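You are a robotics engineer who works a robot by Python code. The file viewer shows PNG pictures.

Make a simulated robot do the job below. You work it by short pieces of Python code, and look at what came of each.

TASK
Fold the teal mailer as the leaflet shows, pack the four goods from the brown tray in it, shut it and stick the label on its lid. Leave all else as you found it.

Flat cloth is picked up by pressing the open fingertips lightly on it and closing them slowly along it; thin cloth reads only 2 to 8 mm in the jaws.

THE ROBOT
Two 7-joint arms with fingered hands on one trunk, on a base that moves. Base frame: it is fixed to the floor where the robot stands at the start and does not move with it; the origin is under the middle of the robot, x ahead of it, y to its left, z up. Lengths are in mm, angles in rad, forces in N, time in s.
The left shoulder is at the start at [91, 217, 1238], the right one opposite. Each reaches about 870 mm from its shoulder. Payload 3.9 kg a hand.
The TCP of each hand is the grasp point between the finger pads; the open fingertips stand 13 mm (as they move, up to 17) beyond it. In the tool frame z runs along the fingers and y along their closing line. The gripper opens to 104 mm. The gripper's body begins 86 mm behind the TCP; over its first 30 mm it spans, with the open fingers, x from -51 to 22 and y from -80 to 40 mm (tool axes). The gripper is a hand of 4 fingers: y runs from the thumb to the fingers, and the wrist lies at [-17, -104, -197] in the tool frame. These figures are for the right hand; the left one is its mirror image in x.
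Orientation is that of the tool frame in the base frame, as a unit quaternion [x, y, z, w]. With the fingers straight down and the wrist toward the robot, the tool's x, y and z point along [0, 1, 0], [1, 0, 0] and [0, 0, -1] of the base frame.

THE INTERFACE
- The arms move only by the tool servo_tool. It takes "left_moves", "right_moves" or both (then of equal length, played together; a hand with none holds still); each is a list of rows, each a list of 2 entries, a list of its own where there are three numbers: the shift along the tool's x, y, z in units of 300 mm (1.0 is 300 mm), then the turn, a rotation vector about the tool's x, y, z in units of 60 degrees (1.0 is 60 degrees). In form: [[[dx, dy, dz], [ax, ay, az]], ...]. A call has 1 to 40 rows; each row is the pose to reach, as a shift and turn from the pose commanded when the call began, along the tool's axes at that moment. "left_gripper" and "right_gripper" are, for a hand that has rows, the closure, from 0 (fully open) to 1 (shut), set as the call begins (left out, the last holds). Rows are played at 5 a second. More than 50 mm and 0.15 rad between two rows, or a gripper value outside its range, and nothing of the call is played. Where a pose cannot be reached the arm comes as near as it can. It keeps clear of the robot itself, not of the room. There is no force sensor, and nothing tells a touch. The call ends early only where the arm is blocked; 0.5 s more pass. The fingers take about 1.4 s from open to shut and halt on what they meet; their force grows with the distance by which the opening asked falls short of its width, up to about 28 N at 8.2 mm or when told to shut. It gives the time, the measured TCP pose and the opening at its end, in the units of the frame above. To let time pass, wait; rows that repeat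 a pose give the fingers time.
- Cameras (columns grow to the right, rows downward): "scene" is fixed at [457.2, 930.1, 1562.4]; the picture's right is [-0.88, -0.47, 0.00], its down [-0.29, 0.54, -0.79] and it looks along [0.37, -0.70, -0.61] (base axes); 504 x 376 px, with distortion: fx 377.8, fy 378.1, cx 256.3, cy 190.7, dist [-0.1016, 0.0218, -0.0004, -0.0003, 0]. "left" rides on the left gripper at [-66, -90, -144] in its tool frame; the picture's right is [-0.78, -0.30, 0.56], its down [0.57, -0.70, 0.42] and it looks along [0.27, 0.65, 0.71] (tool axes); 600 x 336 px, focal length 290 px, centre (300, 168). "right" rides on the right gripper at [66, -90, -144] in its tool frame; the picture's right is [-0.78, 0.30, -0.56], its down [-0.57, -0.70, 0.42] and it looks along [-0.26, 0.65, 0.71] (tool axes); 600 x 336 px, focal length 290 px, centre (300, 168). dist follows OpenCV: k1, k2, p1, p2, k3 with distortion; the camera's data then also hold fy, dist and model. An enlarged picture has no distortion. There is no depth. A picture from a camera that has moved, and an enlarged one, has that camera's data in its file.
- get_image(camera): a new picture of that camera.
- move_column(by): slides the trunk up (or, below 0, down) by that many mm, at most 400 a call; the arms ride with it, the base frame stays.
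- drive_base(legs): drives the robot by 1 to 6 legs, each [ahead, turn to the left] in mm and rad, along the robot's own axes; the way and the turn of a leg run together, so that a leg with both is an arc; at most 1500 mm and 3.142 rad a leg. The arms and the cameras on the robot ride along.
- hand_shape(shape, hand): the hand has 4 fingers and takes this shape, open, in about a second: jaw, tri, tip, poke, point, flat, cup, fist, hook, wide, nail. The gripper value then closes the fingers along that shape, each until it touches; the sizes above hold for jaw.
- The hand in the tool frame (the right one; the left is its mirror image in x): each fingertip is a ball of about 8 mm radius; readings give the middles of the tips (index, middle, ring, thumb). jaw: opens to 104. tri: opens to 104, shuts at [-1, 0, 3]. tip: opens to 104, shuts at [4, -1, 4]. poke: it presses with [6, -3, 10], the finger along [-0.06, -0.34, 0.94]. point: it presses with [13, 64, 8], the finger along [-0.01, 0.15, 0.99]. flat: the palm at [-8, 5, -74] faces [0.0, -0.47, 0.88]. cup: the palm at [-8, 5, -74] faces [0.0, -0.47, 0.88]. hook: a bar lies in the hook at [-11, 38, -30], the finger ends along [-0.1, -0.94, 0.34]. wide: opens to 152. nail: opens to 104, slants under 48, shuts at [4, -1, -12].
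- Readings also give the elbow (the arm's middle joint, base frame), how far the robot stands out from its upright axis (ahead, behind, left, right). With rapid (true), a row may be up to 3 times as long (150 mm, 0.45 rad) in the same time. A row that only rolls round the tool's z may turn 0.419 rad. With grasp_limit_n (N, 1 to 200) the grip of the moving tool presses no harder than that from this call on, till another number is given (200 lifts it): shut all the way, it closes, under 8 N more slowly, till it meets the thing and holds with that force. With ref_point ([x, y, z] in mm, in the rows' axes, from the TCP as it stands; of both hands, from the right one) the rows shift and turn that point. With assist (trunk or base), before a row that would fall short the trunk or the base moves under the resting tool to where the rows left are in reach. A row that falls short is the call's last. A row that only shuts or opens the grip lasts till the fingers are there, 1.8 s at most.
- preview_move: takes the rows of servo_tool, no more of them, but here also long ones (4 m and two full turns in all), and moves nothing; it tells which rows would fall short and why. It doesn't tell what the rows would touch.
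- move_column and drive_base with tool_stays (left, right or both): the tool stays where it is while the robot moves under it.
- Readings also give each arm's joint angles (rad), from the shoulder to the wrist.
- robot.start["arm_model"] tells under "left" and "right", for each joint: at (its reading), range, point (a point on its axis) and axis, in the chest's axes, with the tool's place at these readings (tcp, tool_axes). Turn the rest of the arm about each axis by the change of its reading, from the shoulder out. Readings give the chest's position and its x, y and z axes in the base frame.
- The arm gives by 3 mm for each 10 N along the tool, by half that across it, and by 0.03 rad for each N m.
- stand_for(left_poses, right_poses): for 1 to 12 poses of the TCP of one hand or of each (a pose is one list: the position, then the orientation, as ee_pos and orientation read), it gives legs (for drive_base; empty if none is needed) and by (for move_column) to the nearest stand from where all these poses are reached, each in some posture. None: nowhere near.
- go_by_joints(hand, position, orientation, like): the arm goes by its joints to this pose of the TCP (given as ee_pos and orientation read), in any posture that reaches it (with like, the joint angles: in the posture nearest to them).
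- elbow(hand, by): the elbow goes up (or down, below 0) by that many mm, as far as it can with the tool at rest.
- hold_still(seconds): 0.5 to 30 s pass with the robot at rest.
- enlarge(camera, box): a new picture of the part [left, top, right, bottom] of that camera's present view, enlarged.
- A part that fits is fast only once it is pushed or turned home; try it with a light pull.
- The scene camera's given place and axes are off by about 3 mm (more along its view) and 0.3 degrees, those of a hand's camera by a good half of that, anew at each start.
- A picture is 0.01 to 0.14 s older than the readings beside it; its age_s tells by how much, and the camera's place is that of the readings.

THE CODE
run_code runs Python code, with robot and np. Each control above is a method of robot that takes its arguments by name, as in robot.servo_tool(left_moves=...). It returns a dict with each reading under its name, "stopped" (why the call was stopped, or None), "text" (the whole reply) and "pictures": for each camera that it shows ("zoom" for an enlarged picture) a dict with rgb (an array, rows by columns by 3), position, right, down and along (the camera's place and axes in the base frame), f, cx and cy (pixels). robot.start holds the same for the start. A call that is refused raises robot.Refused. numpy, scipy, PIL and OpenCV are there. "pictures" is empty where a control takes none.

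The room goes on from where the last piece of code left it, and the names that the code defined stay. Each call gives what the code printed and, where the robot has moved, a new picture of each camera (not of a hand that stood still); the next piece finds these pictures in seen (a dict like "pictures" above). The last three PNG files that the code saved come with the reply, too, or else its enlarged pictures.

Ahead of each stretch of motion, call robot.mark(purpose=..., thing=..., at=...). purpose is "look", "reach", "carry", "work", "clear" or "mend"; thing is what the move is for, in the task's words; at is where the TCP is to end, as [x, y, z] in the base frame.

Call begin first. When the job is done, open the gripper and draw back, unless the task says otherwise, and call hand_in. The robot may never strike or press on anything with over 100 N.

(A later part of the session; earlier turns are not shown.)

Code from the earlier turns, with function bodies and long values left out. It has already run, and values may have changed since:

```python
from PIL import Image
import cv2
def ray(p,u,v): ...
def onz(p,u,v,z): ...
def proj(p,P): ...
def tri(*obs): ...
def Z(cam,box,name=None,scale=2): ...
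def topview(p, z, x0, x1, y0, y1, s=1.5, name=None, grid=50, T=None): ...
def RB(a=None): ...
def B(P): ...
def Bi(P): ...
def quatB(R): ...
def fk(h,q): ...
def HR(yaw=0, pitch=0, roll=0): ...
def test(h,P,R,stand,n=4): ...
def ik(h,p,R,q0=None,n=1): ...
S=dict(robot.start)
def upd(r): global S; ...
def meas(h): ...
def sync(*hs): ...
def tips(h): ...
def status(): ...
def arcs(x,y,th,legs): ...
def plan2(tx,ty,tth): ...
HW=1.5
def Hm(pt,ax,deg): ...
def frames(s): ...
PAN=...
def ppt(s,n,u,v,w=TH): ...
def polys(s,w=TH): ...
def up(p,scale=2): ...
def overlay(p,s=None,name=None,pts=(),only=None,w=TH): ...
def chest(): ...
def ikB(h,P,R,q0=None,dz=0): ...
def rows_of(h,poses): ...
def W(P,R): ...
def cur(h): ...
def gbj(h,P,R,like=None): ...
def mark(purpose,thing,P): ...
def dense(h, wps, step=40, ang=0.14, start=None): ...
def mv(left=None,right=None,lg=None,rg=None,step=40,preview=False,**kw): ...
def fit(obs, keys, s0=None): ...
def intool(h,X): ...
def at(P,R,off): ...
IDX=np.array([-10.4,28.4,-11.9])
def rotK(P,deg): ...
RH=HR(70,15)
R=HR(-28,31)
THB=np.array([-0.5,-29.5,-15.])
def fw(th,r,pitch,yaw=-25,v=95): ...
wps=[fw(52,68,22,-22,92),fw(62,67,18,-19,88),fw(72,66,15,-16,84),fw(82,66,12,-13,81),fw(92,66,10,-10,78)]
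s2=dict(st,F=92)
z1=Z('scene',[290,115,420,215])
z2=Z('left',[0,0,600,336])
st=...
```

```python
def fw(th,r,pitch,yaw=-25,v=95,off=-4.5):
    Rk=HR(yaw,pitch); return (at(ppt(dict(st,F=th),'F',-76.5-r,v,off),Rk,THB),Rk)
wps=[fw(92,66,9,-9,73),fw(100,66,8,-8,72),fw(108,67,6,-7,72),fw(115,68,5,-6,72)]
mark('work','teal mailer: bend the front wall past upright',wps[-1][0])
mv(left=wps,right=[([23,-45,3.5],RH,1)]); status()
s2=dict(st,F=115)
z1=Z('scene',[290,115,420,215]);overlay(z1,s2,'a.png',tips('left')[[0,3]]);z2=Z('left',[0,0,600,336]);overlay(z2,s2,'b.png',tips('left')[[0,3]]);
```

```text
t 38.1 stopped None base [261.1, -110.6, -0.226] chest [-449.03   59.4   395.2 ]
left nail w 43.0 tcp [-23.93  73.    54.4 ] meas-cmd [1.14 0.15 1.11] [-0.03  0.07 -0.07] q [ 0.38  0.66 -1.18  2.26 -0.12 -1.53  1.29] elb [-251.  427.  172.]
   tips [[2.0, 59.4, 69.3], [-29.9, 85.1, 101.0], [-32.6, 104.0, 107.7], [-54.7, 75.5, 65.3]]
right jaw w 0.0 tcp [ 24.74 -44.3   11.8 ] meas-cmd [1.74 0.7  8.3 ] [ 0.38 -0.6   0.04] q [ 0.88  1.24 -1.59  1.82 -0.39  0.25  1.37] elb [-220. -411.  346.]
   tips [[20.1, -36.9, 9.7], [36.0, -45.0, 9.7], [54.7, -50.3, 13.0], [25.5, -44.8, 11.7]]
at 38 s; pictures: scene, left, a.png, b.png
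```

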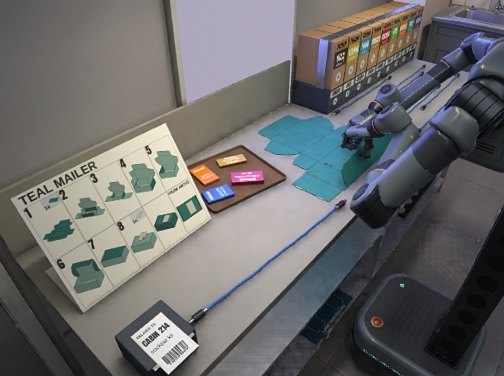

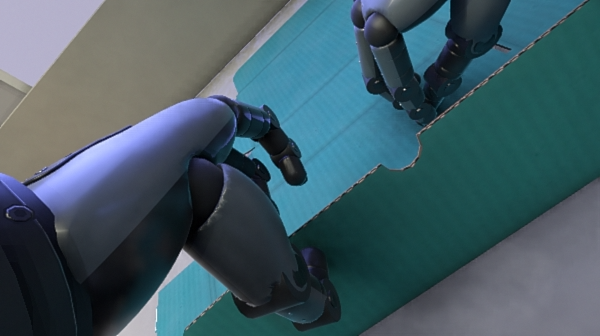

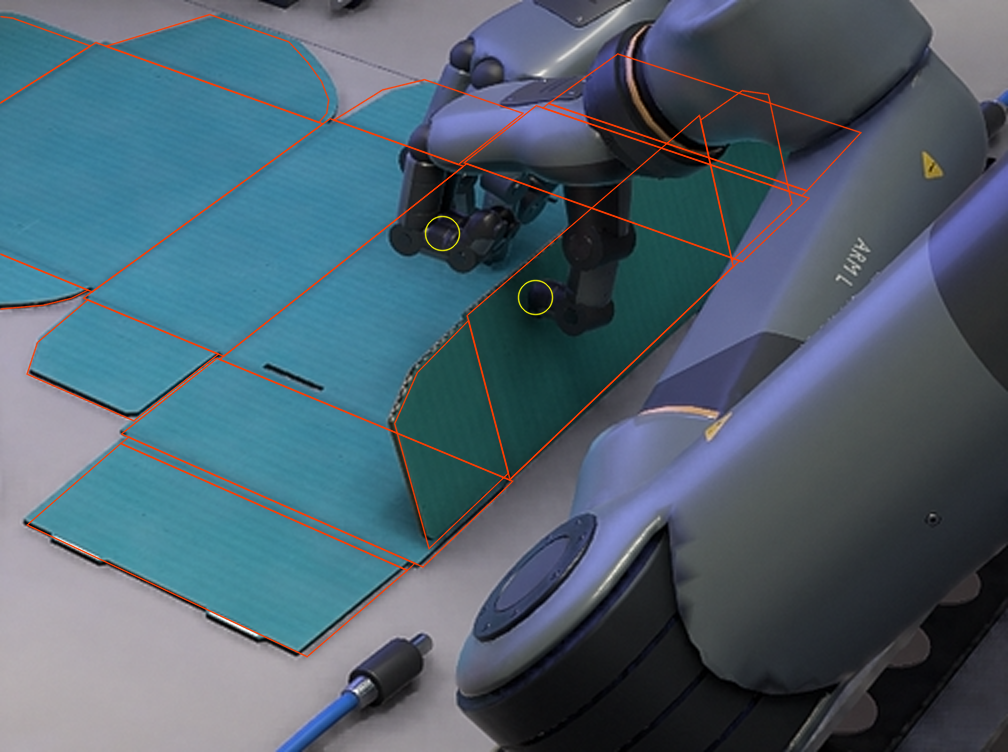

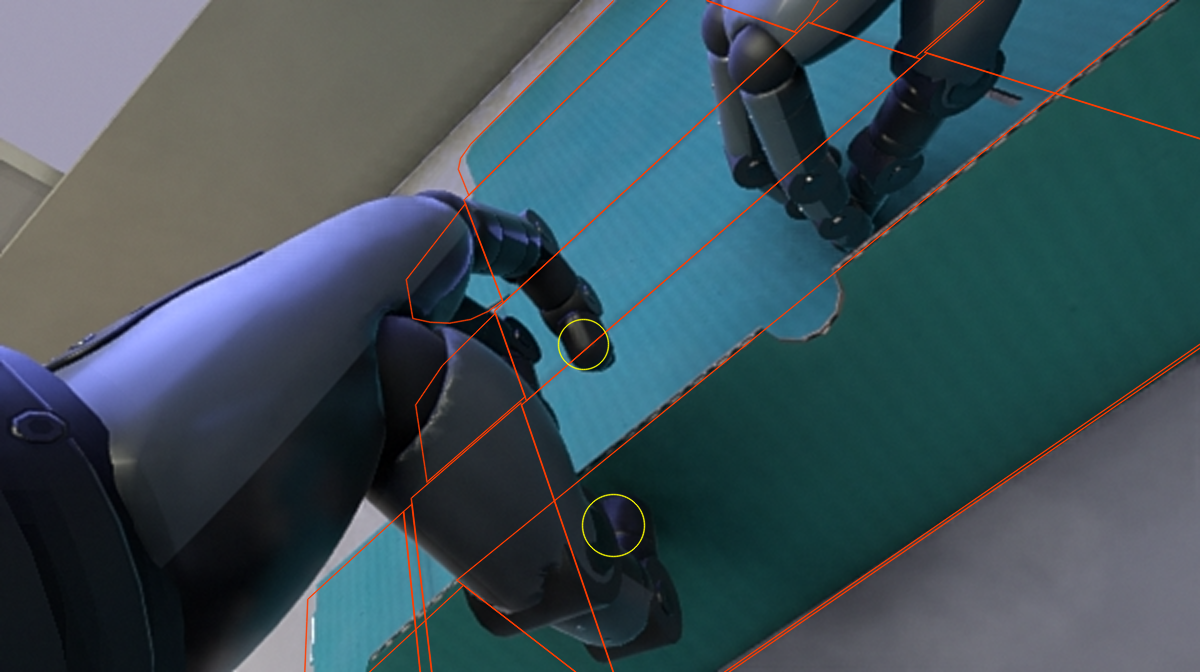

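```python
wps=[fw(95,69,7,-8,74),fw(76,70,9,-10,76)]
mark('clear','teal mailer: let the front wall spring back',wps[-1][0])
mv(left=wps); status()
s2=dict(st,F=90)
z1=Z('scene',[290,115,420,215]);overlay(z1,s2,'a.png',tips('left')[[0,3]]);z2=Z('left',[0,0,600,336]);overlay(z2,s2,'b.png',tips('left')[[0,3]]);
```

```text
t 39.5 stopped None base [261.2, -110.6, -0.226] chest [-448.61   59.38  395.2 ]
left nail w 42.6 tcp [-69.95  74.9   58.4 ] meas-cmd [0.7  0.63 0.63] [ 0.19 -0.   -0.12] q [ 0.29  0.73 -1.28  2.37 -0.31 -1.49  1.31] elb [-280.  443.  173.]
   tips [[-46.2, 59.6, 75.1], [-78.3, 87.8, 104.5], [-80.1, 106.9, 110.8], [-101.3, 80.7, 66.3]]
right jaw w 0.0 tcp [ 24.74 -44.3   11.7 ] meas-cmd [1.74 0.7  8.2 ] [ 0.38 -0.6   0.04] q [ 0.88  1.24 -1.59  1.83 -0.39  0.25  1.37] elb [-220. -411.  346.]
   tips [[20.1, -36.9, 9.6], [36.0, -45.0, 9.6], [54.7, -50.3, 12.9], [25.5, -44.8, 11.6]]
at 39 s; pictures: scene, left, a.png, b.png
```

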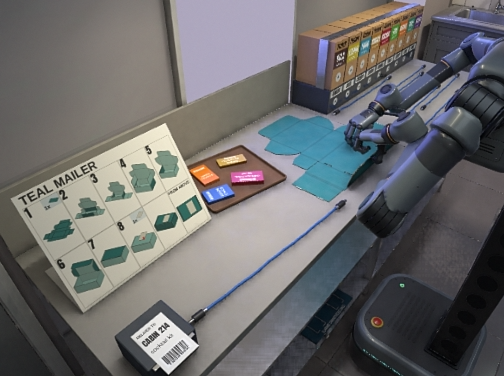

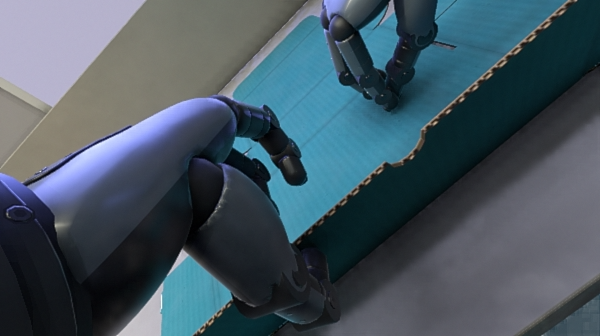

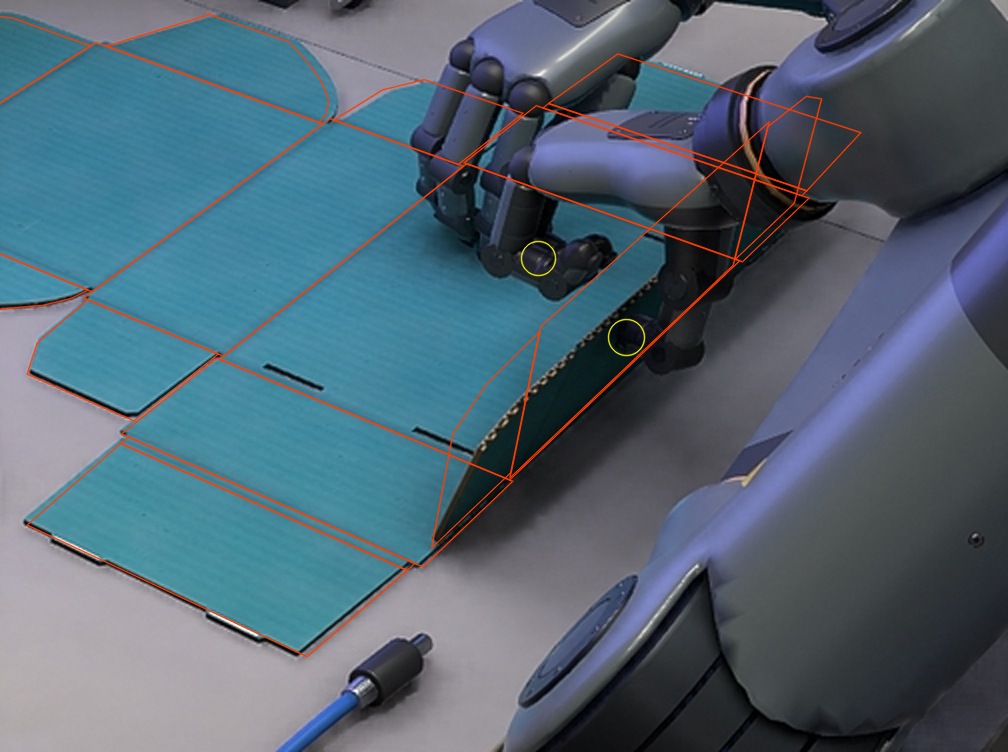

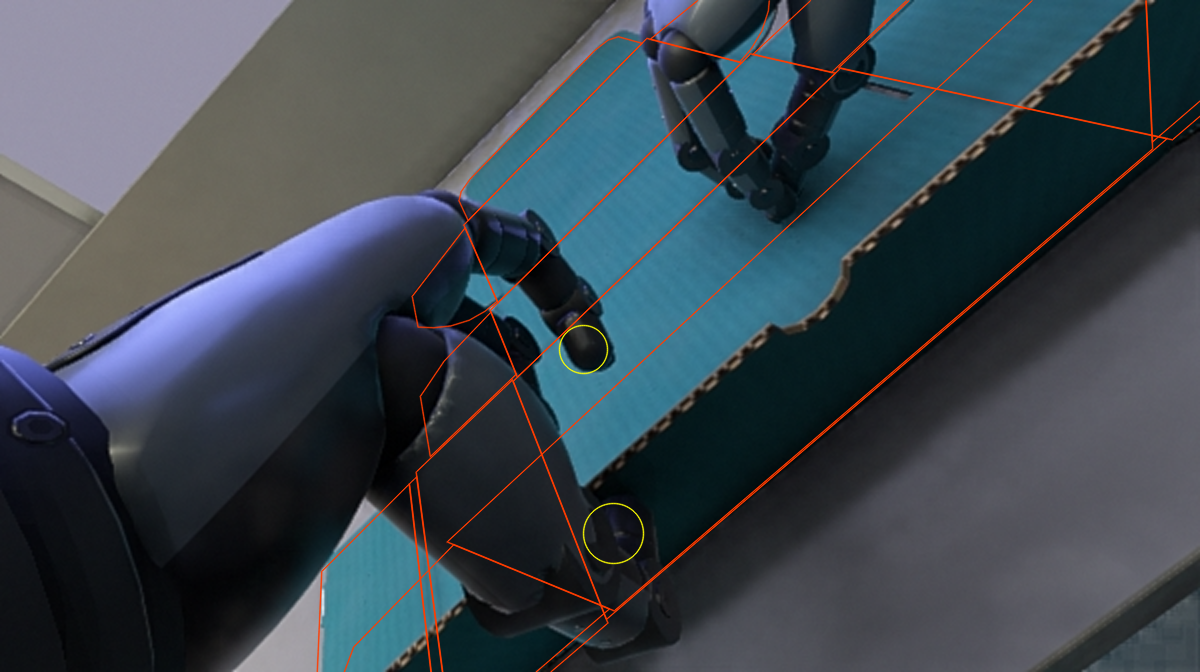

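```python
def Fangle(z2,uvs):
    return fit([(z2,uvs[0],'F',(-157.5,11,1.5)),(z2,uvs[1],'F',(-157.5,-11,1.5))],['F'])['F']
st.update(du=-1,dv=3.5,da=0.1)
Fangle(z2,[(769,326),(846,258)])
wps=[fw(55,70,14,-12,76)]
mark('clear','teal mailer: let the front wall spring back',wps[-1][0])
mv(left=wps,step=15); status()
s2=dict(st,F=70)
z1=Z('scene',[290,115,420,215]);overlay(z1,s2,'a.png',tips('left')[[0,3]]);z2=Z('left',[0,0,600,336]);overlay(z2,s2,'b.png',tips('left')[[0,3]]);
```

```text
{'F': 76.6} res [1.4 0.1]
t 40.4 stopped None base [261.1, -110.6, -0.226] chest [-448.5   59.3  395.3]
left nail w 42.6 tcp [-91.14  74.04  47.  ] meas-cmd [-0.1   0.97 -0.98] [0.3  0.05 0.2 ] q [ 0.24  0.78 -1.38  2.37 -0.5  -1.41  1.38] elb [-294.  459.  179.]
   tips [[-69.3, 58.4, 65.9], [-103.0, 87.9, 92.0], [-104.7, 107.2, 97.9], [-122.8, 80.8, 52.2]]
right jaw w 0.0 tcp [ 24.74 -44.3   11.7 ] meas-cmd [1.74 0.7  8.2 ] [ 0.38 -0.6   0.04] q [ 0.88  1.24 -1.59  1.82 -0.39  0.25  1.37] elb [-220. -411.  346.]
   tips [[20.1, -36.9, 9.6], [36.0, -45.0, 9.6], [54.7, -50.3, 12.9], [25.5, -44.8, 11.6]]
at 40 s; pictures: scene, left, a.png, b.png
```

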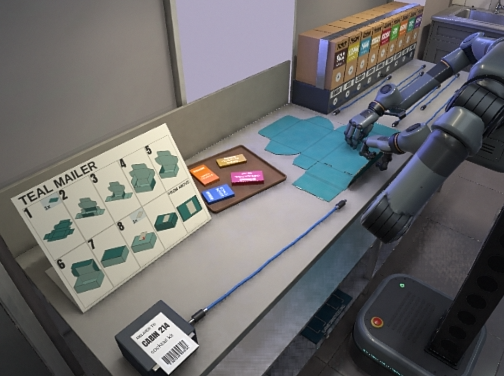

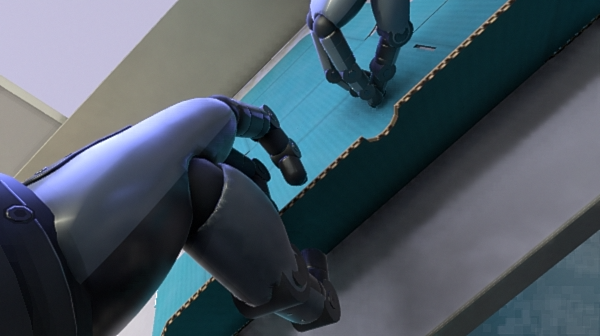

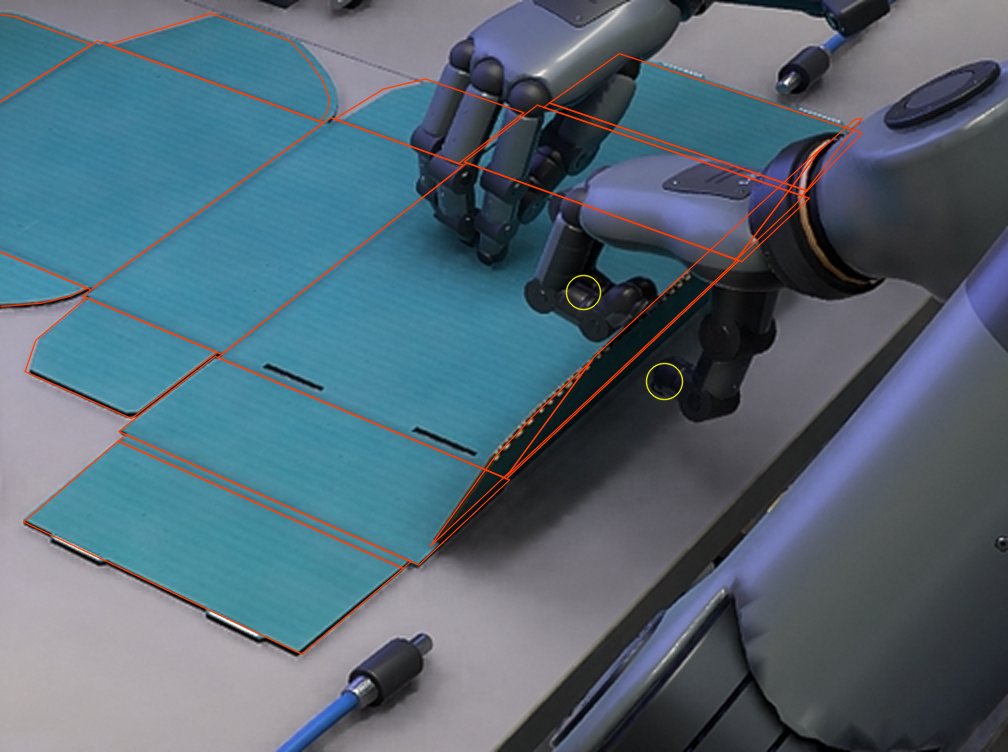

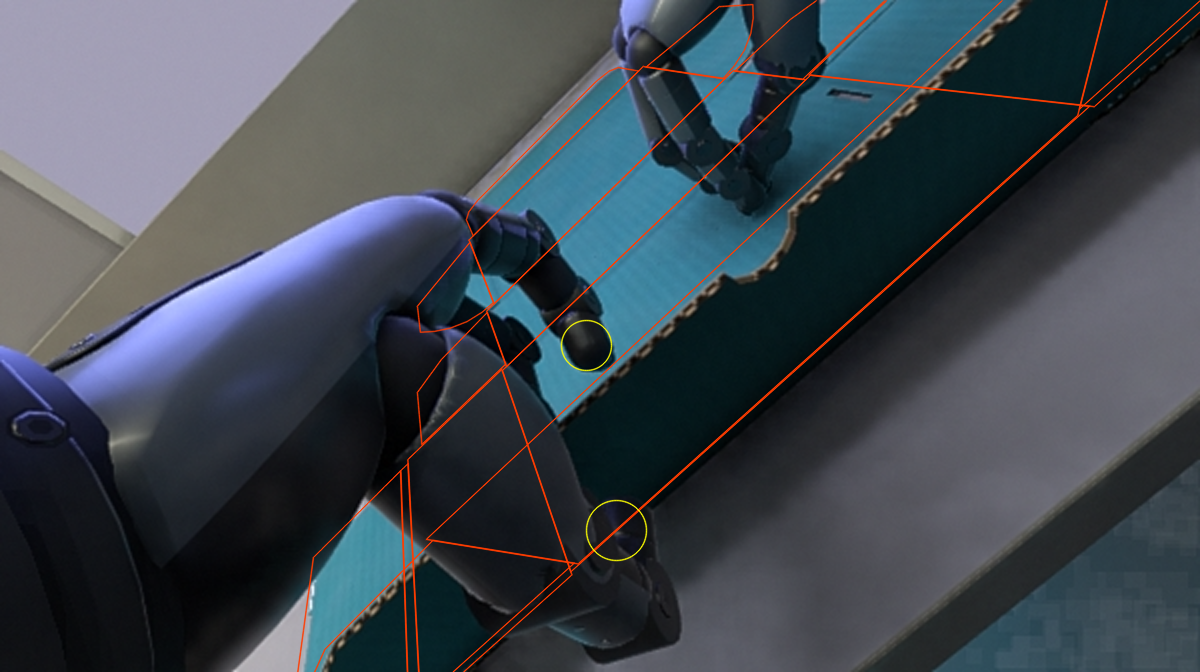

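```python
Fangle(z2,[(722,277),(792,211)])
wps=[fw(72,68,11,-10,76),fw(92,66,9,-8,74),fw(108,66,6,-6,73),fw(120,66,4,-5,73),fw(131,66,2,-4,73,-6),fw(140,66,0,-3,73,-7)]
RH=HR(86,15)
mark('work','teal mailer: bend the front wall past upright',wps[-1][0])
mv(left=wps,right=[([24,-45,4],RH,3)]); status()
s2=dict(st,F=140)
z1=Z('scene',[290,115,420,215]);overlay(z1,s2,'a.png',tips('left')[[0,3]]);z2=Z('left',[0,0,600,336]);overlay(z2,s2,'b.png',tips('left')[[0,3]]);
```

```text
{'F': 69.0} res [2.8 1.6]
t 42.0 stopped None base [261.1, -110.6, -0.226] chest [-450.82   58.7   395.4 ]
left nail w 43.5 tcp [-4.23 76.   37.5 ] meas-cmd [-1.18  0.6   2.06] [-0.01  0.16  0.15] q [ 0.4   0.61 -1.11  2.17  0.01 -1.54  1.27] elb [-243.  412.  170.]
   tips [[23.6, 63.8, 49.9], [-6.7, 87.6, 84.6], [-9.9, 106.2, 91.6], [-34.7, 77.5, 50.8]]
right jaw w 0.0 tcp [ 24.24 -43.89  10.5 ] meas-cmd [0.24 1.11 6.5 ] [ 0.6  -0.74 -0.01] q [ 0.96  1.16 -1.62  1.66 -0.42  0.56  1.28] elb [-193. -393.  346.]
   tips [[17.8, -38.1, 8.4], [35.3, -41.4, 8.4], [54.7, -41.4, 11.8], [24.7, -42.3, 11.5]]
at 42 s; pictures: scene, right, left, a.png, b.png
```

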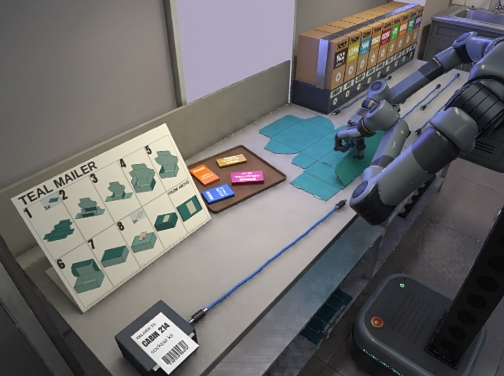

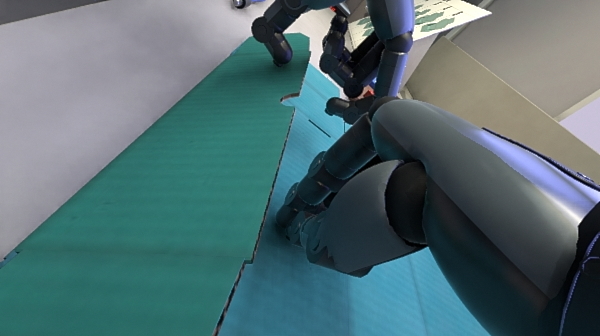

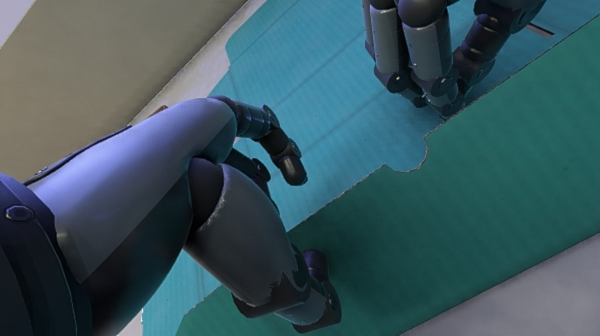

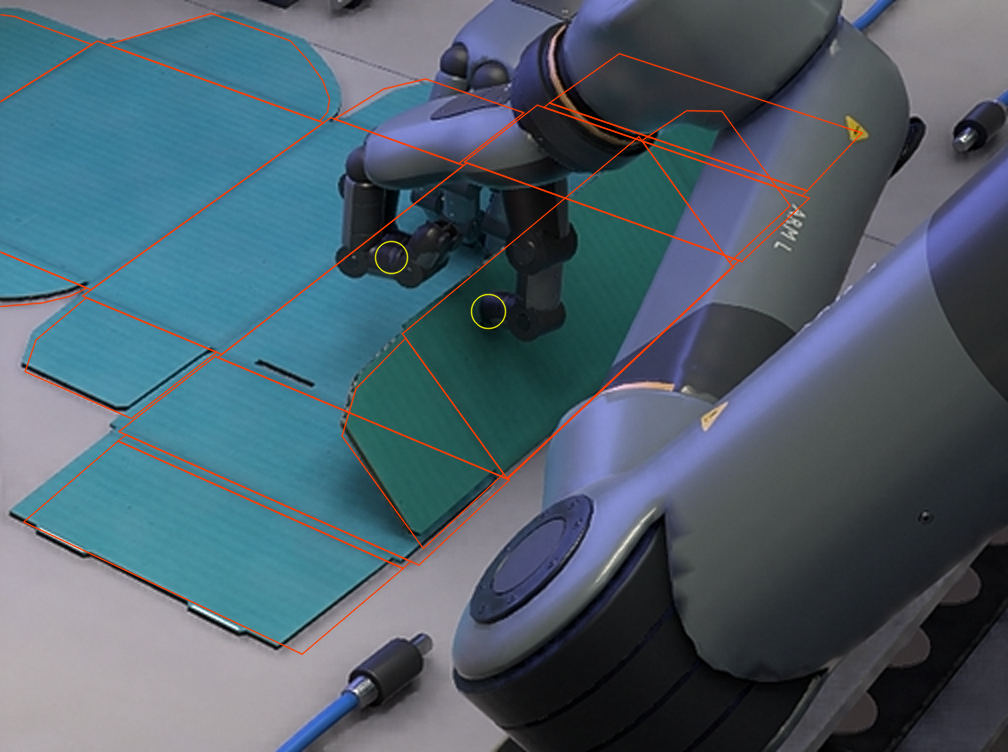

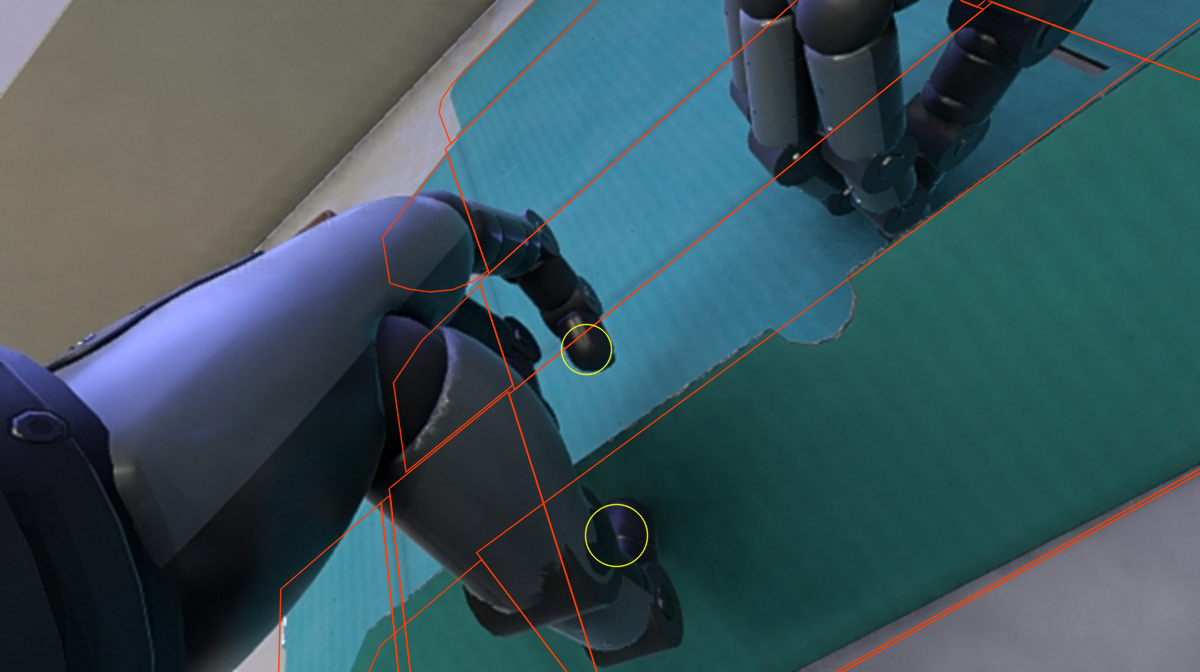

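```python
st=fit([(z1,(277,645),'IL',(-71,287.5)),(z1,(9,513),'IL',(71,287.5)),(z1,(21,363),'KL',(140,190.5)),(z1,(217,12),'WR',(275,-181.5)),(z1,(343,428),'FL',(-140,190.5,0)),(z2,(770,328),'F',(-157.5,11,0)),(z2,(847,277),'F',(-157.5,-11,0))],['du','dv','da','F'],s2)
wps=[fw(120,68,4,-5,74,-7),fw(100,68,7,-7,75,-7),fw(76,69,10,-10,76,-7)]
mark('clear','teal mailer: let the front wall spring back',wps[-1][0])
mv(left=wps); status()
s2=dict(st,F=88)
z1=Z('scene',[290,115,420,215]);overlay(z1,s2,'a.png',tips('left')[[0,3]]);z2=Z('left',[0,0,600,336]);overlay(z2,s2,'b.png',tips('left')[[0,3]]);
```

```text
{'du': 1.4, 'dv': 4.1, 'da': -1.1, 'F': 135.7} res [2.2 0.1 2.1 0.9 2.  0.8 0.9]
t 43.0 stopped None base [261.2, -110.6, -0.226] chest [-448.57   59.19  394.1 ]
left nail w 42.8 tcp [-68.59  79.49  56.3 ] meas-cmd [-1.3   2.49 -0.44] [ 0.22 -0.33  0.01] q [ 0.29  0.75 -1.29  2.37 -0.33 -1.47  1.32] elb [-277.  450.  178.]
   tips [[-45.2, 64.3, 73.6], [-78.0, 92.5, 102.1], [-80.0, 111.6, 108.4], [-99.8, 84.2, 63.8]]
right jaw w 0.0 tcp [ 24.32 -43.78  10.4 ] meas-cmd [0.32 1.22 6.4 ] [ 0.6  -0.62  0.01] q [ 0.96  1.16 -1.62  1.66 -0.42  0.56  1.28] elb [-198. -394.  347.]
   tips [[17.8, -38.0, 8.3], [35.3, -41.3, 8.3], [54.8, -41.3, 11.7], [24.8, -42.2, 11.4]]
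at 43 s; pictures: scene, left, a.png, b.png
```

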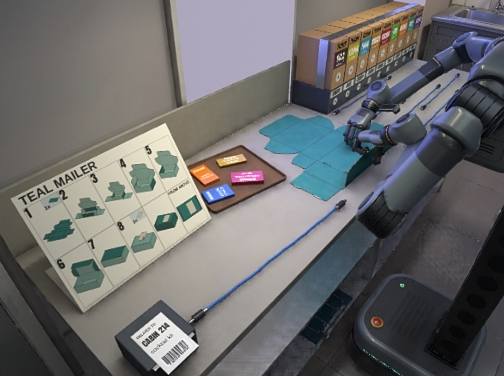

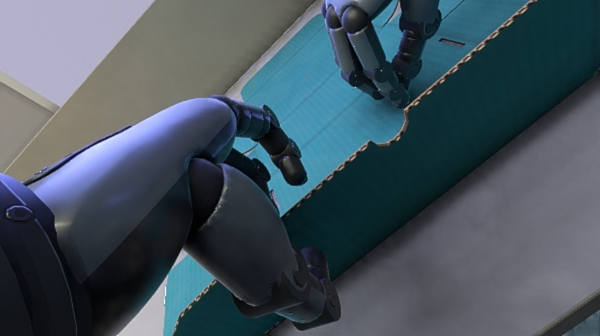

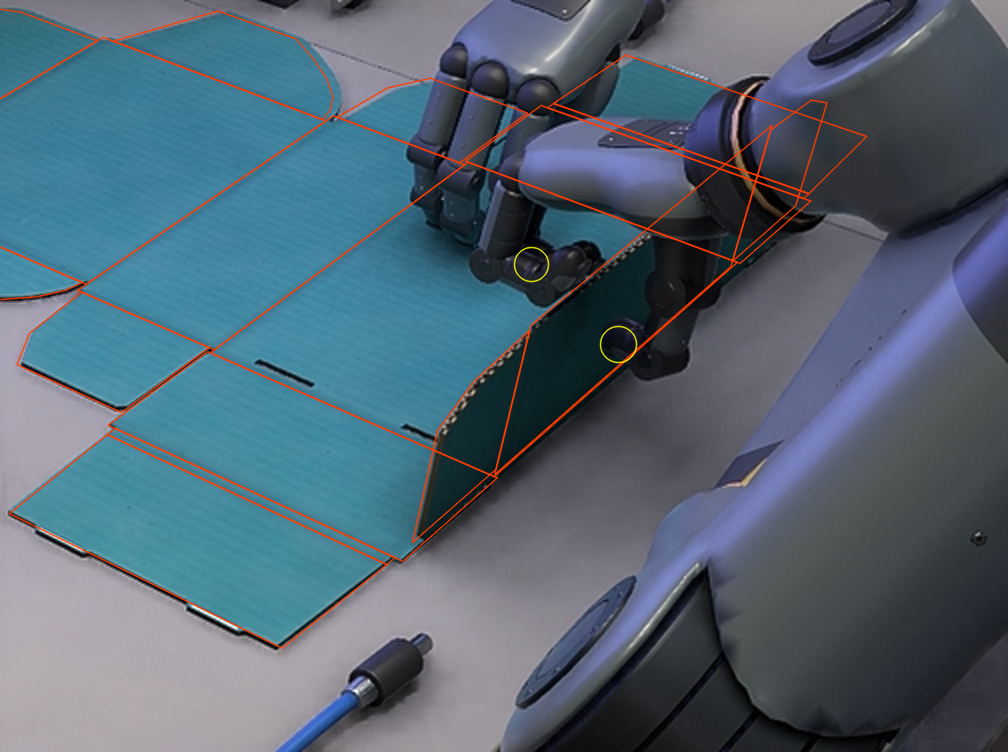

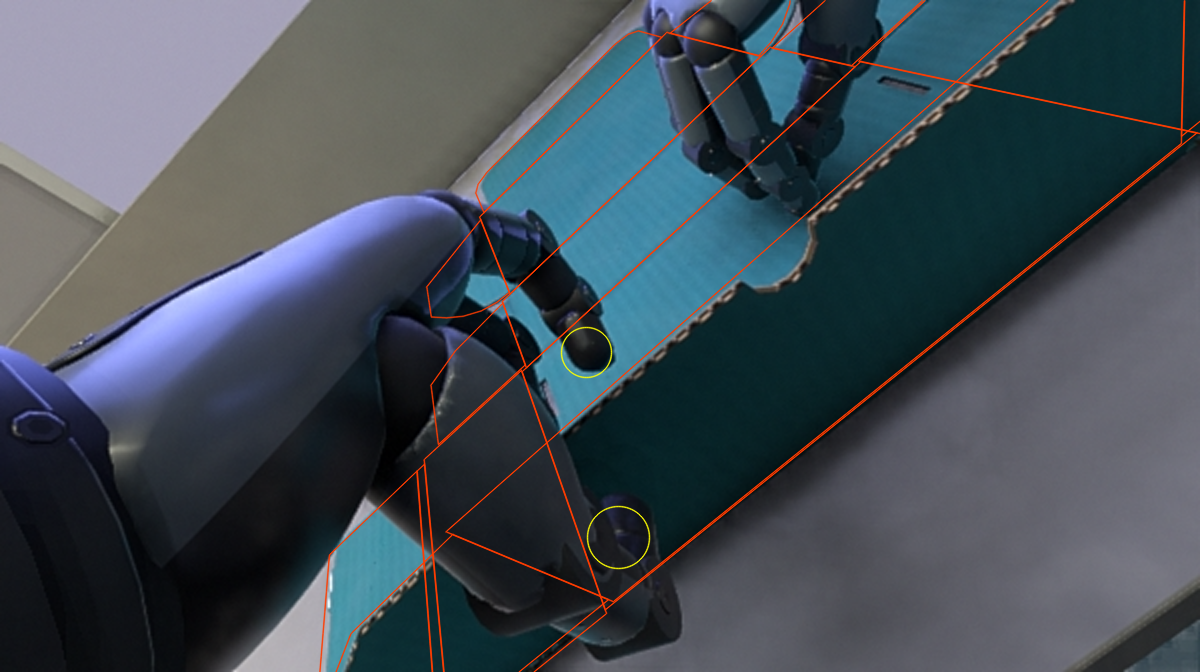

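```python
st['F']=Fangle(z2,[(741,283),(812,217)])
# right-hand skeleton in tool frame (left = mirror in x)
MCP=np.array([[13,16,-80],[-9,18,-82],[-31,14,-82.]])
def finger(m,t,slant):
    # slant: angle of the last link from +z toward -y
    d=np.array(t,float)-16.5*np.array([0,-np.sin(np.radians(slant)),np.cos(np.radians(slant))])
    L=np.linalg.norm(d-m); a,b=46,25.5; L2=min(L,a+b-.1); x=(a*a-b*b+L2*L2)/(2*L2); e=(d-m)/L
    nrm=np.array([0,e[2],-e[1]]); nrm/=np.linalg.norm(nrm)
    return [m,m+e*x+nrm*np.sqrt(max(a*a-x*x,0)),d,np.array(t,float)]
def skel(shape,c=0):
    C=[]
    if shape=='nail':
        F=[finger(MCP[0],[10.5,28.4,-12.5],63),[MCP[1],[-10,27,-37],[-11,3,-30],[-11.4,-3.2,-47]],[MCP[2],[-31,20,-38],[-30,-3,-35],[-30,-7.3,-54]]]
        T=[[0,-38,-100],[0,-46,-56],[0,-50,-21],[0,-30,-15]]
    else:
        o=np.array([[12,59,3],[-11,60,4],[-35,60,0],[0,-60,1.]]);s_=np.array([[7,8,4],[-11,8,4],[-30,8,0],[0,-9,3.]]);t=o+(s_-o)*c
        F=[finger(MCP[i],t[i],-8+45*c) for i in range(3)]
        T=[[0,-38,-100],[0,-55+20*c,-57],[0,-60+38*c,-21+7*c],t[3]]
    for i,f in enumerate(F):
        for k,r in enumerate((10,9,7.5)): C.append((f'f{i}{k}',f[k],f[k+1],r))
    for k,r in enumerate((14,11,8.5)): C.append((f't{k}',T[k],T[k+1],r))
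    for x in (8,-10,-32): C.append(('palm',[x,8,-90],[x*.7-5,-48,-132],16))
    C.append(('flange',[-17,-62,-142],[-17,-72,-155],40));C.append(('wrist',[-17,-75,-160],[-17,-104,-197],42))
    C.append(('cam',[66,-90,-144],[66,-98,-152],19));C.append(('stalk',[10,-70,-150],[66,-90,-150],8))
    return [(n,np.array(a,float),np.array(b,float),r) for n,a,b,r in C]
def caps(h,P,R,shape,c=0):
    m=np.array([-1 if h=='left' else 1,1,1]); return [(n,R@(a*m)+P,R@(b*m)+P,r) for n,a,b,r in skel(shape,c)]
def drawcaps(p,C,name):
    im=np.ascontiguousarray(p['rgb'].copy())
    for n,a,b,r in C:
        d=[(B(x)-p['position'])@p['along'] for x in(a,b)]
        if min(d)<30: continue
        uv=proj(p,B([a,b])).astype(int)
        cv2.line(im,tuple(uv[0].tolist()),tuple(uv[1].tolist()),(255,255,0),1)
        for x,dd in zip(uv,d): cv2.circle(im,tuple(x.tolist()),int(r*p['f']/dd),(255,80,80),1,cv2.LINE_AA)
    Image.fromarray(im).save(name)
def mB(h):
    p,R=meas(h); return Bi(p),RB().T@R
C=caps('left',*mB('left'),'nail')+caps('right',*mB('right'),'jaw',1)
drawcaps(Z('scene',[335,105,425,185]),C,'a.png');drawcaps(z2,C,'b.png');drawcaps(Z('right',[0,0,600,336]),C,'c.png')
```

```text
{'F': 87.1} res [1.3 0.3]
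at 43 s; pictures: a.png, b.png, c.png
```

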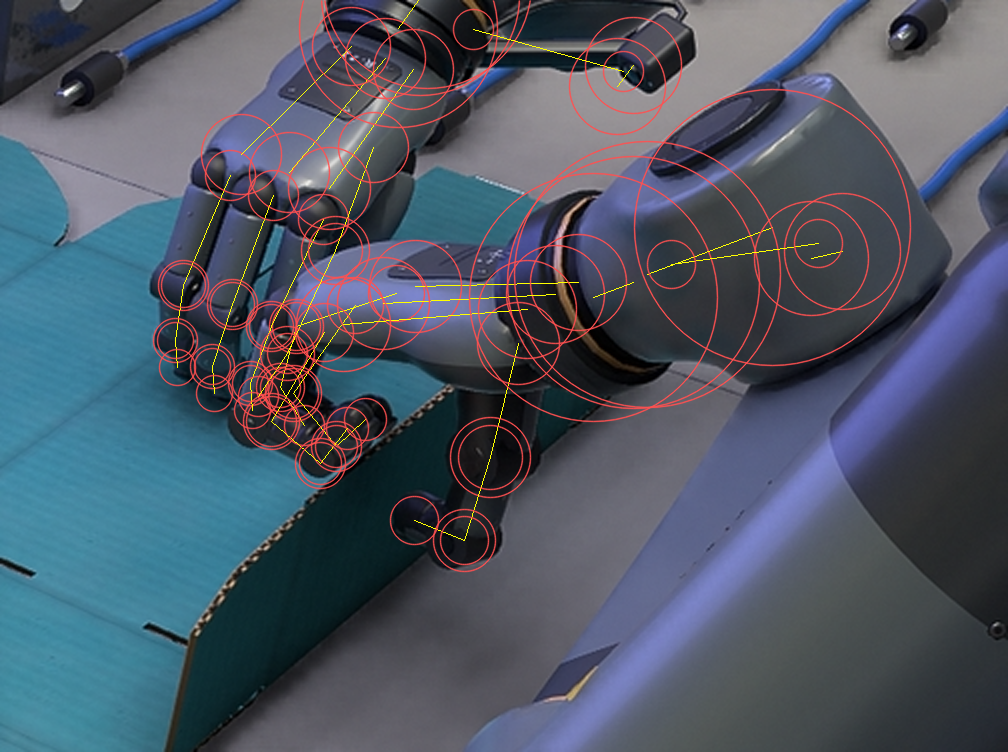

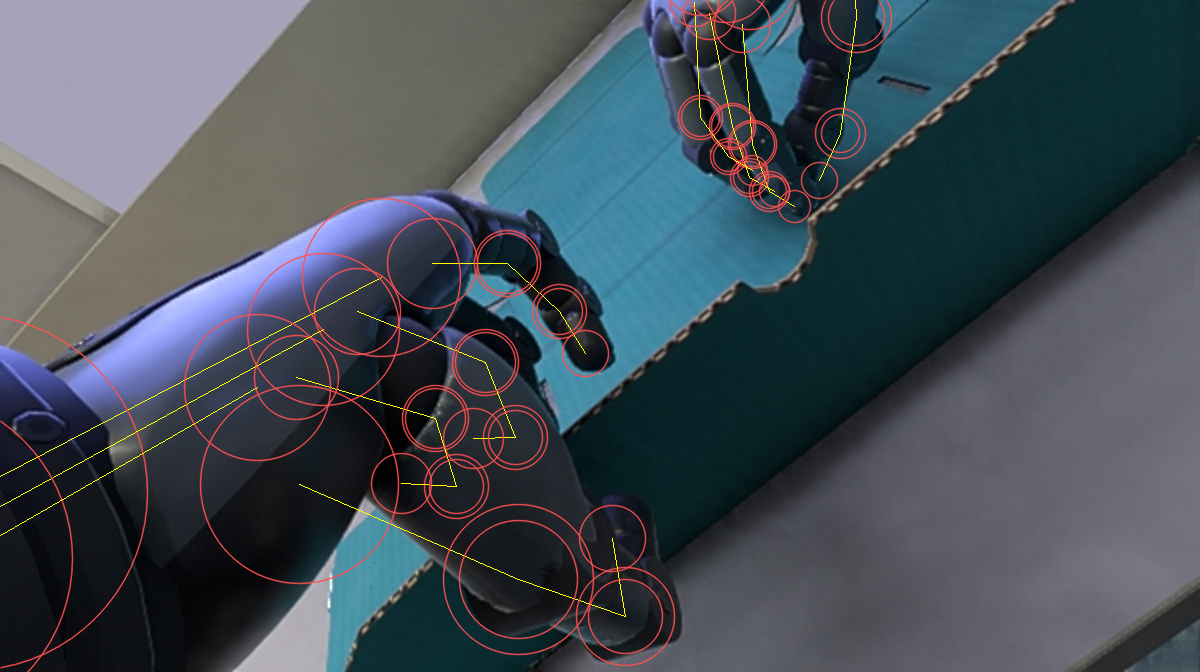

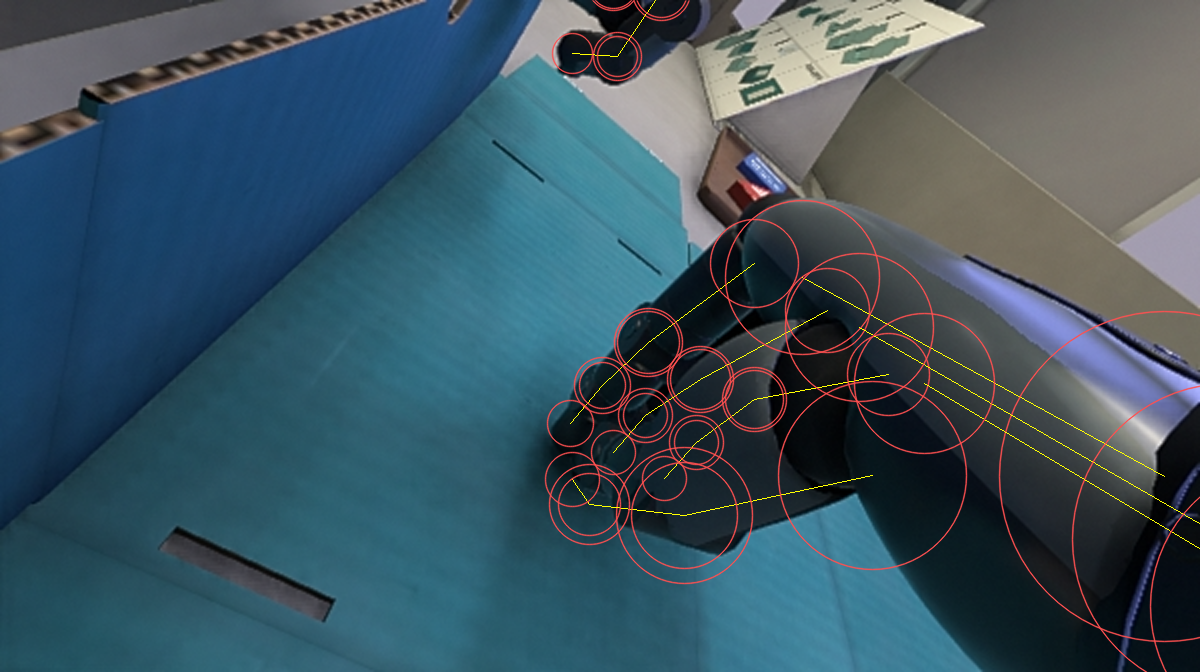

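```python
MCP=np.array([[14,22,-79],[-9,24,-81],[-31,20,-81.]])
_sk=skel
def skel(shape,c=0):
    C=[x for x in _sk(shape,c) if x[0] not in('cam','stalk','palm')]
    A=lambda *a:np.array(a,float)
    for x in (8,-10,-32): C.append(('palm',A(x,14,-88),A(x*.7-5,-48,-130),15))
    C+= [('cam',A(68,-94,-149),A(74,-108,-164),17),('stalk',A(10,-72,-150),A(66,-100,-160),9),('wrist2',A(-17,-104,-197),A(-17,-104,-197.1),52)]
    return C
def pdist(Q,poly):
    # distance of 2D points to a convex-ish polygon (0 inside)
    A=np.array(poly,float);Bq=np.roll(A,-1,0);E=Bq-A
    D=Q[:,None]-A[None];t=np.clip((D*E).sum(2)/(E*E).sum(1),0,1);d=np.linalg.norm(D-t[...,None]*E,axis=2).min(1)
    cr=E[None,:,0]*D[...,1]-E[None,:,1]*D[...,0];ins=(cr>=0).all(1)|(cr<=0).all(1);d[ins]=0;return d
OBS={'table':([(-163,-2000),(440,-2000),(440,1000),(-163,1000)],-22,0),'tray':([(100,265),(372,222),(425,545),(150,580)],0,24),'rack':([(245,-212),(600,-212),(600,-900),(245,-900)],0,330),
 'plugL':([(-117,262),(-97,262),(-97,330),(-117,330)],0,19),'plugR1':([(40,-298),(64,-298),(64,-370),(40,-370)],0,19),'plugR2':([(-38,-297),(-14,-297),(-14,-370),(-38,-370)],0,19),'plugR3':([(-130,-297),(-106,-297),(-106,-370),(-130,-370)],0,19),'plugR0':([(212,-228),(236,-228),(236,-300),(212,-300)],0,19),'splash':([(440,-900),(460,-900),(460,1000),(440,1000)],0,170),'trunk':([(-560,-90),(-360,-90),(-360,210),(-560,210)],-800,520)}
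def samp(C):
    P=[];r=[];n=[]
    for nm,a,b,rr in C:
        k=max(2,int(np.linalg.norm(b-a)/6)+1);P+=list(a+(b-a)*np.linspace(0,1,k)[:,None]);r+=[rr]*k;n+=[nm]*k
    return np.array(P),np.array(r,float),np.array(n)
def clear(C,s,other=None,lim=8,Mx=None):
    P,r,n=samp(C);out={}
    def add(k,d):
        for nm in set(n[d<lim]): out[(str(nm),k)]=round(float(d[n==nm].min()),1)
    for k,M in frames(s).items():
        if Mx is not None: M=Mx@M
        Q=(P-M[:3,3])@M[:3,:3]; add(k,np.hypot(pdist(Q[:,:2],PAN[k]),Q[:,2]-HW)-1.4-r)
    for k,(poly,z0,z1) in OBS.items(): add(k,np.hypot(pdist(P[:,:2],poly),np.maximum(0,np.maximum(P[:,2]-z1,z0-P[:,2])))-r)
    if other is not None:
        P2,r2,n2=samp(other); add('HAND',(np.linalg.norm(P[:,None]-P2[None],axis=2)-r2[None]).min(1)-r-10)
    return out
def short(o): return ' '.join(f'{a}|{b}:{d}' for (a,b),d in sorted(o.items(),key=lambda x:x[1]))
def chk(h,wps,shape,c=0,s=None,other=None,lim=6,ikk=True):
    q=S[h+'_joint angles']
    for i,wp in enumerate(wps):
        ss=s[i] if isinstance(s,list) else (s or st); cc=c[i] if isinstance(c,list) else c
        t=''
        if ikk: e,q,el,wr=ikB(h,wp[0],wp[1],q); t=f'ik{e} q{np.round(q,1).tolist()}'
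        print(i,np.round(wp[0]),t,short(clear(caps(h,np.array(wp[0],float),wp[1],shape,cc),ss,other[i] if isinstance(other,tuple) else other,lim)))
RP=HR(-1,4)
Rw=[([24,-42,45],HR(80,12)),([-10,-25,105],HR(45,6)),([-70,5,108],HR(3,4)),([-77,10,52],RP)]
chk('right',Rw,'jaw',[.9,.6,.5,.5])
RK=HR(-32,-5)
Lw=[([-62,82,92],HR(-12,6)),(at([250,185,60],RK,IDX),RK),(at([303,168,9],RK,IDX),RK),(at([264,170,9],RK,IDX),RK)]
chk('left',Lw,'nail')
```

```text
0 [ 24 -42  45] ik0.0 q[1.1, 1.2, -1.7, 1.8, -0.5, 0.4, 1.5] 
1 [-10 -25 105] ik0.0 q[1.6, 1.4, -2.2, 2.4, 0.1, -0.4, 1.5] 
2 [-70   5 108] ik0.0 q[0.3, 0.7, -1.1, 2.5, -0.1, -1.7, 1.2] 
3 [-77  10  52] ik0.0 q[0.2, 0.7, -1.2, 2.4, -0.3, -1.6, 1.3] 
0 [-62  82  92] ik0.0 q[0.4, 0.7, -1.2, 2.5, -0.1, -1.6, 1.2] 
1 [231. 209.  51.] ik0.0 q[0.8, 0.7, -0.7, 1.4, 0.9, -1.1, 0.1] 
2 [284. 192.  -0.] ik0.0 q[0.9, 0.5, -0.8, 1.0, 1.0, -0.9, -0.0] f02|table:2.1
3 [245. 194.  -0.] ik0.0 q[0.8, 0.6, -0.8, 1.2, 0.9, -1.0, 0.1] f02|WL:-0.8 f02|table:2.1 f01|WL:3.9
at 43 s; pictures: none, as the robot has not moved
```

```python
Lw=[([-64,82,95],HR(-12,6),2),([30,150,100],HR(-22,0),3),(at([270,180,60],RK,IDX),RK,6),(at([308,166,25],RK,IDX),RK,2),(at([308,166,9.5],RK,IDX),RK,1)]
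Rw=[([24,-44,25],HR(84,14),1),([10,-35,80],HR(62,9),3),([-25,-18,108],HR(36,6),4),([-74,8,108],HR(3,4),5),([-77.5,9,52],RP,2)]
mark('reach','teal mailer: pinch the front wall, left index at the lid wing',[-77.5,9,52])
mv(left=Lw,right=Rw,rg=0.5); status()
mv(right=[([-77.5,9,52],RP)],rg=1); status()
z1=Z('scene',[250,95,420,210]);overlay(z1,st,'a.png');overlay(Z('right',[0,0,600,336]),st,'b.png');overlay(Z('left',[200,100,440,300]),st,'c.png',tips('left')[[0,3]]);
```

```text
t 45.8 stopped None base [261.1, -110.6, -0.226] chest [-448.55   57.66  396.  ]
left nail w 43.3 tcp [252.4 206.6  50.6] meas-cmd [-36.24  16.24  50.48] [ 0.31 -0.07  0.18] q [ 0.88  0.71 -0.89  1.33  1.03 -0.98  0.14] elb [-131.  408.  278.]
   tips [[271.7, 181.9, 60.5], [259.1, 215.5, 97.9], [265.9, 233.1, 105.3], [227.8, 220.9, 66.2]]
right jaw w 50.3 tcp [-44.71  -8.05 107.8 ] meas-cmd [ 32.79 -17.05  55.8 ] [ 0.47 -1.09 23.75] q [ 2.01  1.01 -2.55  2.51  0.01 -0.84  2.27] elb [-147. -307.  547.]
   tips [[-17.9, 14.2, 107.0], [-10.0, -5.6, 106.1], [-0.8, -23.9, 109.9], [-76.4, -21.3, 101.7]]
t 48.1 stopped None base [261.1, -110.6, -0.226] chest [-447.6    58.47  395.4 ]
left nail w 43.3 tcp [254.17 206.47  48.7 ] meas-cmd [-34.47  16.1   48.58] [ 0.47 -0.1   0.18] q [ 0.88  0.71 -0.89  1.33  1.03 -0.98  0.14] elb [-133.  408.  278.]
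   tips [[273.4, 181.7, 58.5], [260.9, 215.3, 96.0], [267.7, 232.8, 103.5], [229.6, 220.7, 64.3]]
right jaw w 0.1 tcp [-41.79  -7.32 107.4 ] meas-cmd [ 35.71 -16.32  55.4 ] [ 0.46 -1.09 23.91] q [ 2.01  1.01 -2.55  2.51  0.01 -0.84  2.27] elb [-147. -307.  547.]
   tips [[-41.0, 0.5, 104.5], [-33.3, -15.7, 105.0], [-26.8, -33.2, 107.7], [-45.3, -8.4, 105.3]]
at 48 s; pictures: scene, right, left, a.png, b.png, c.png
```

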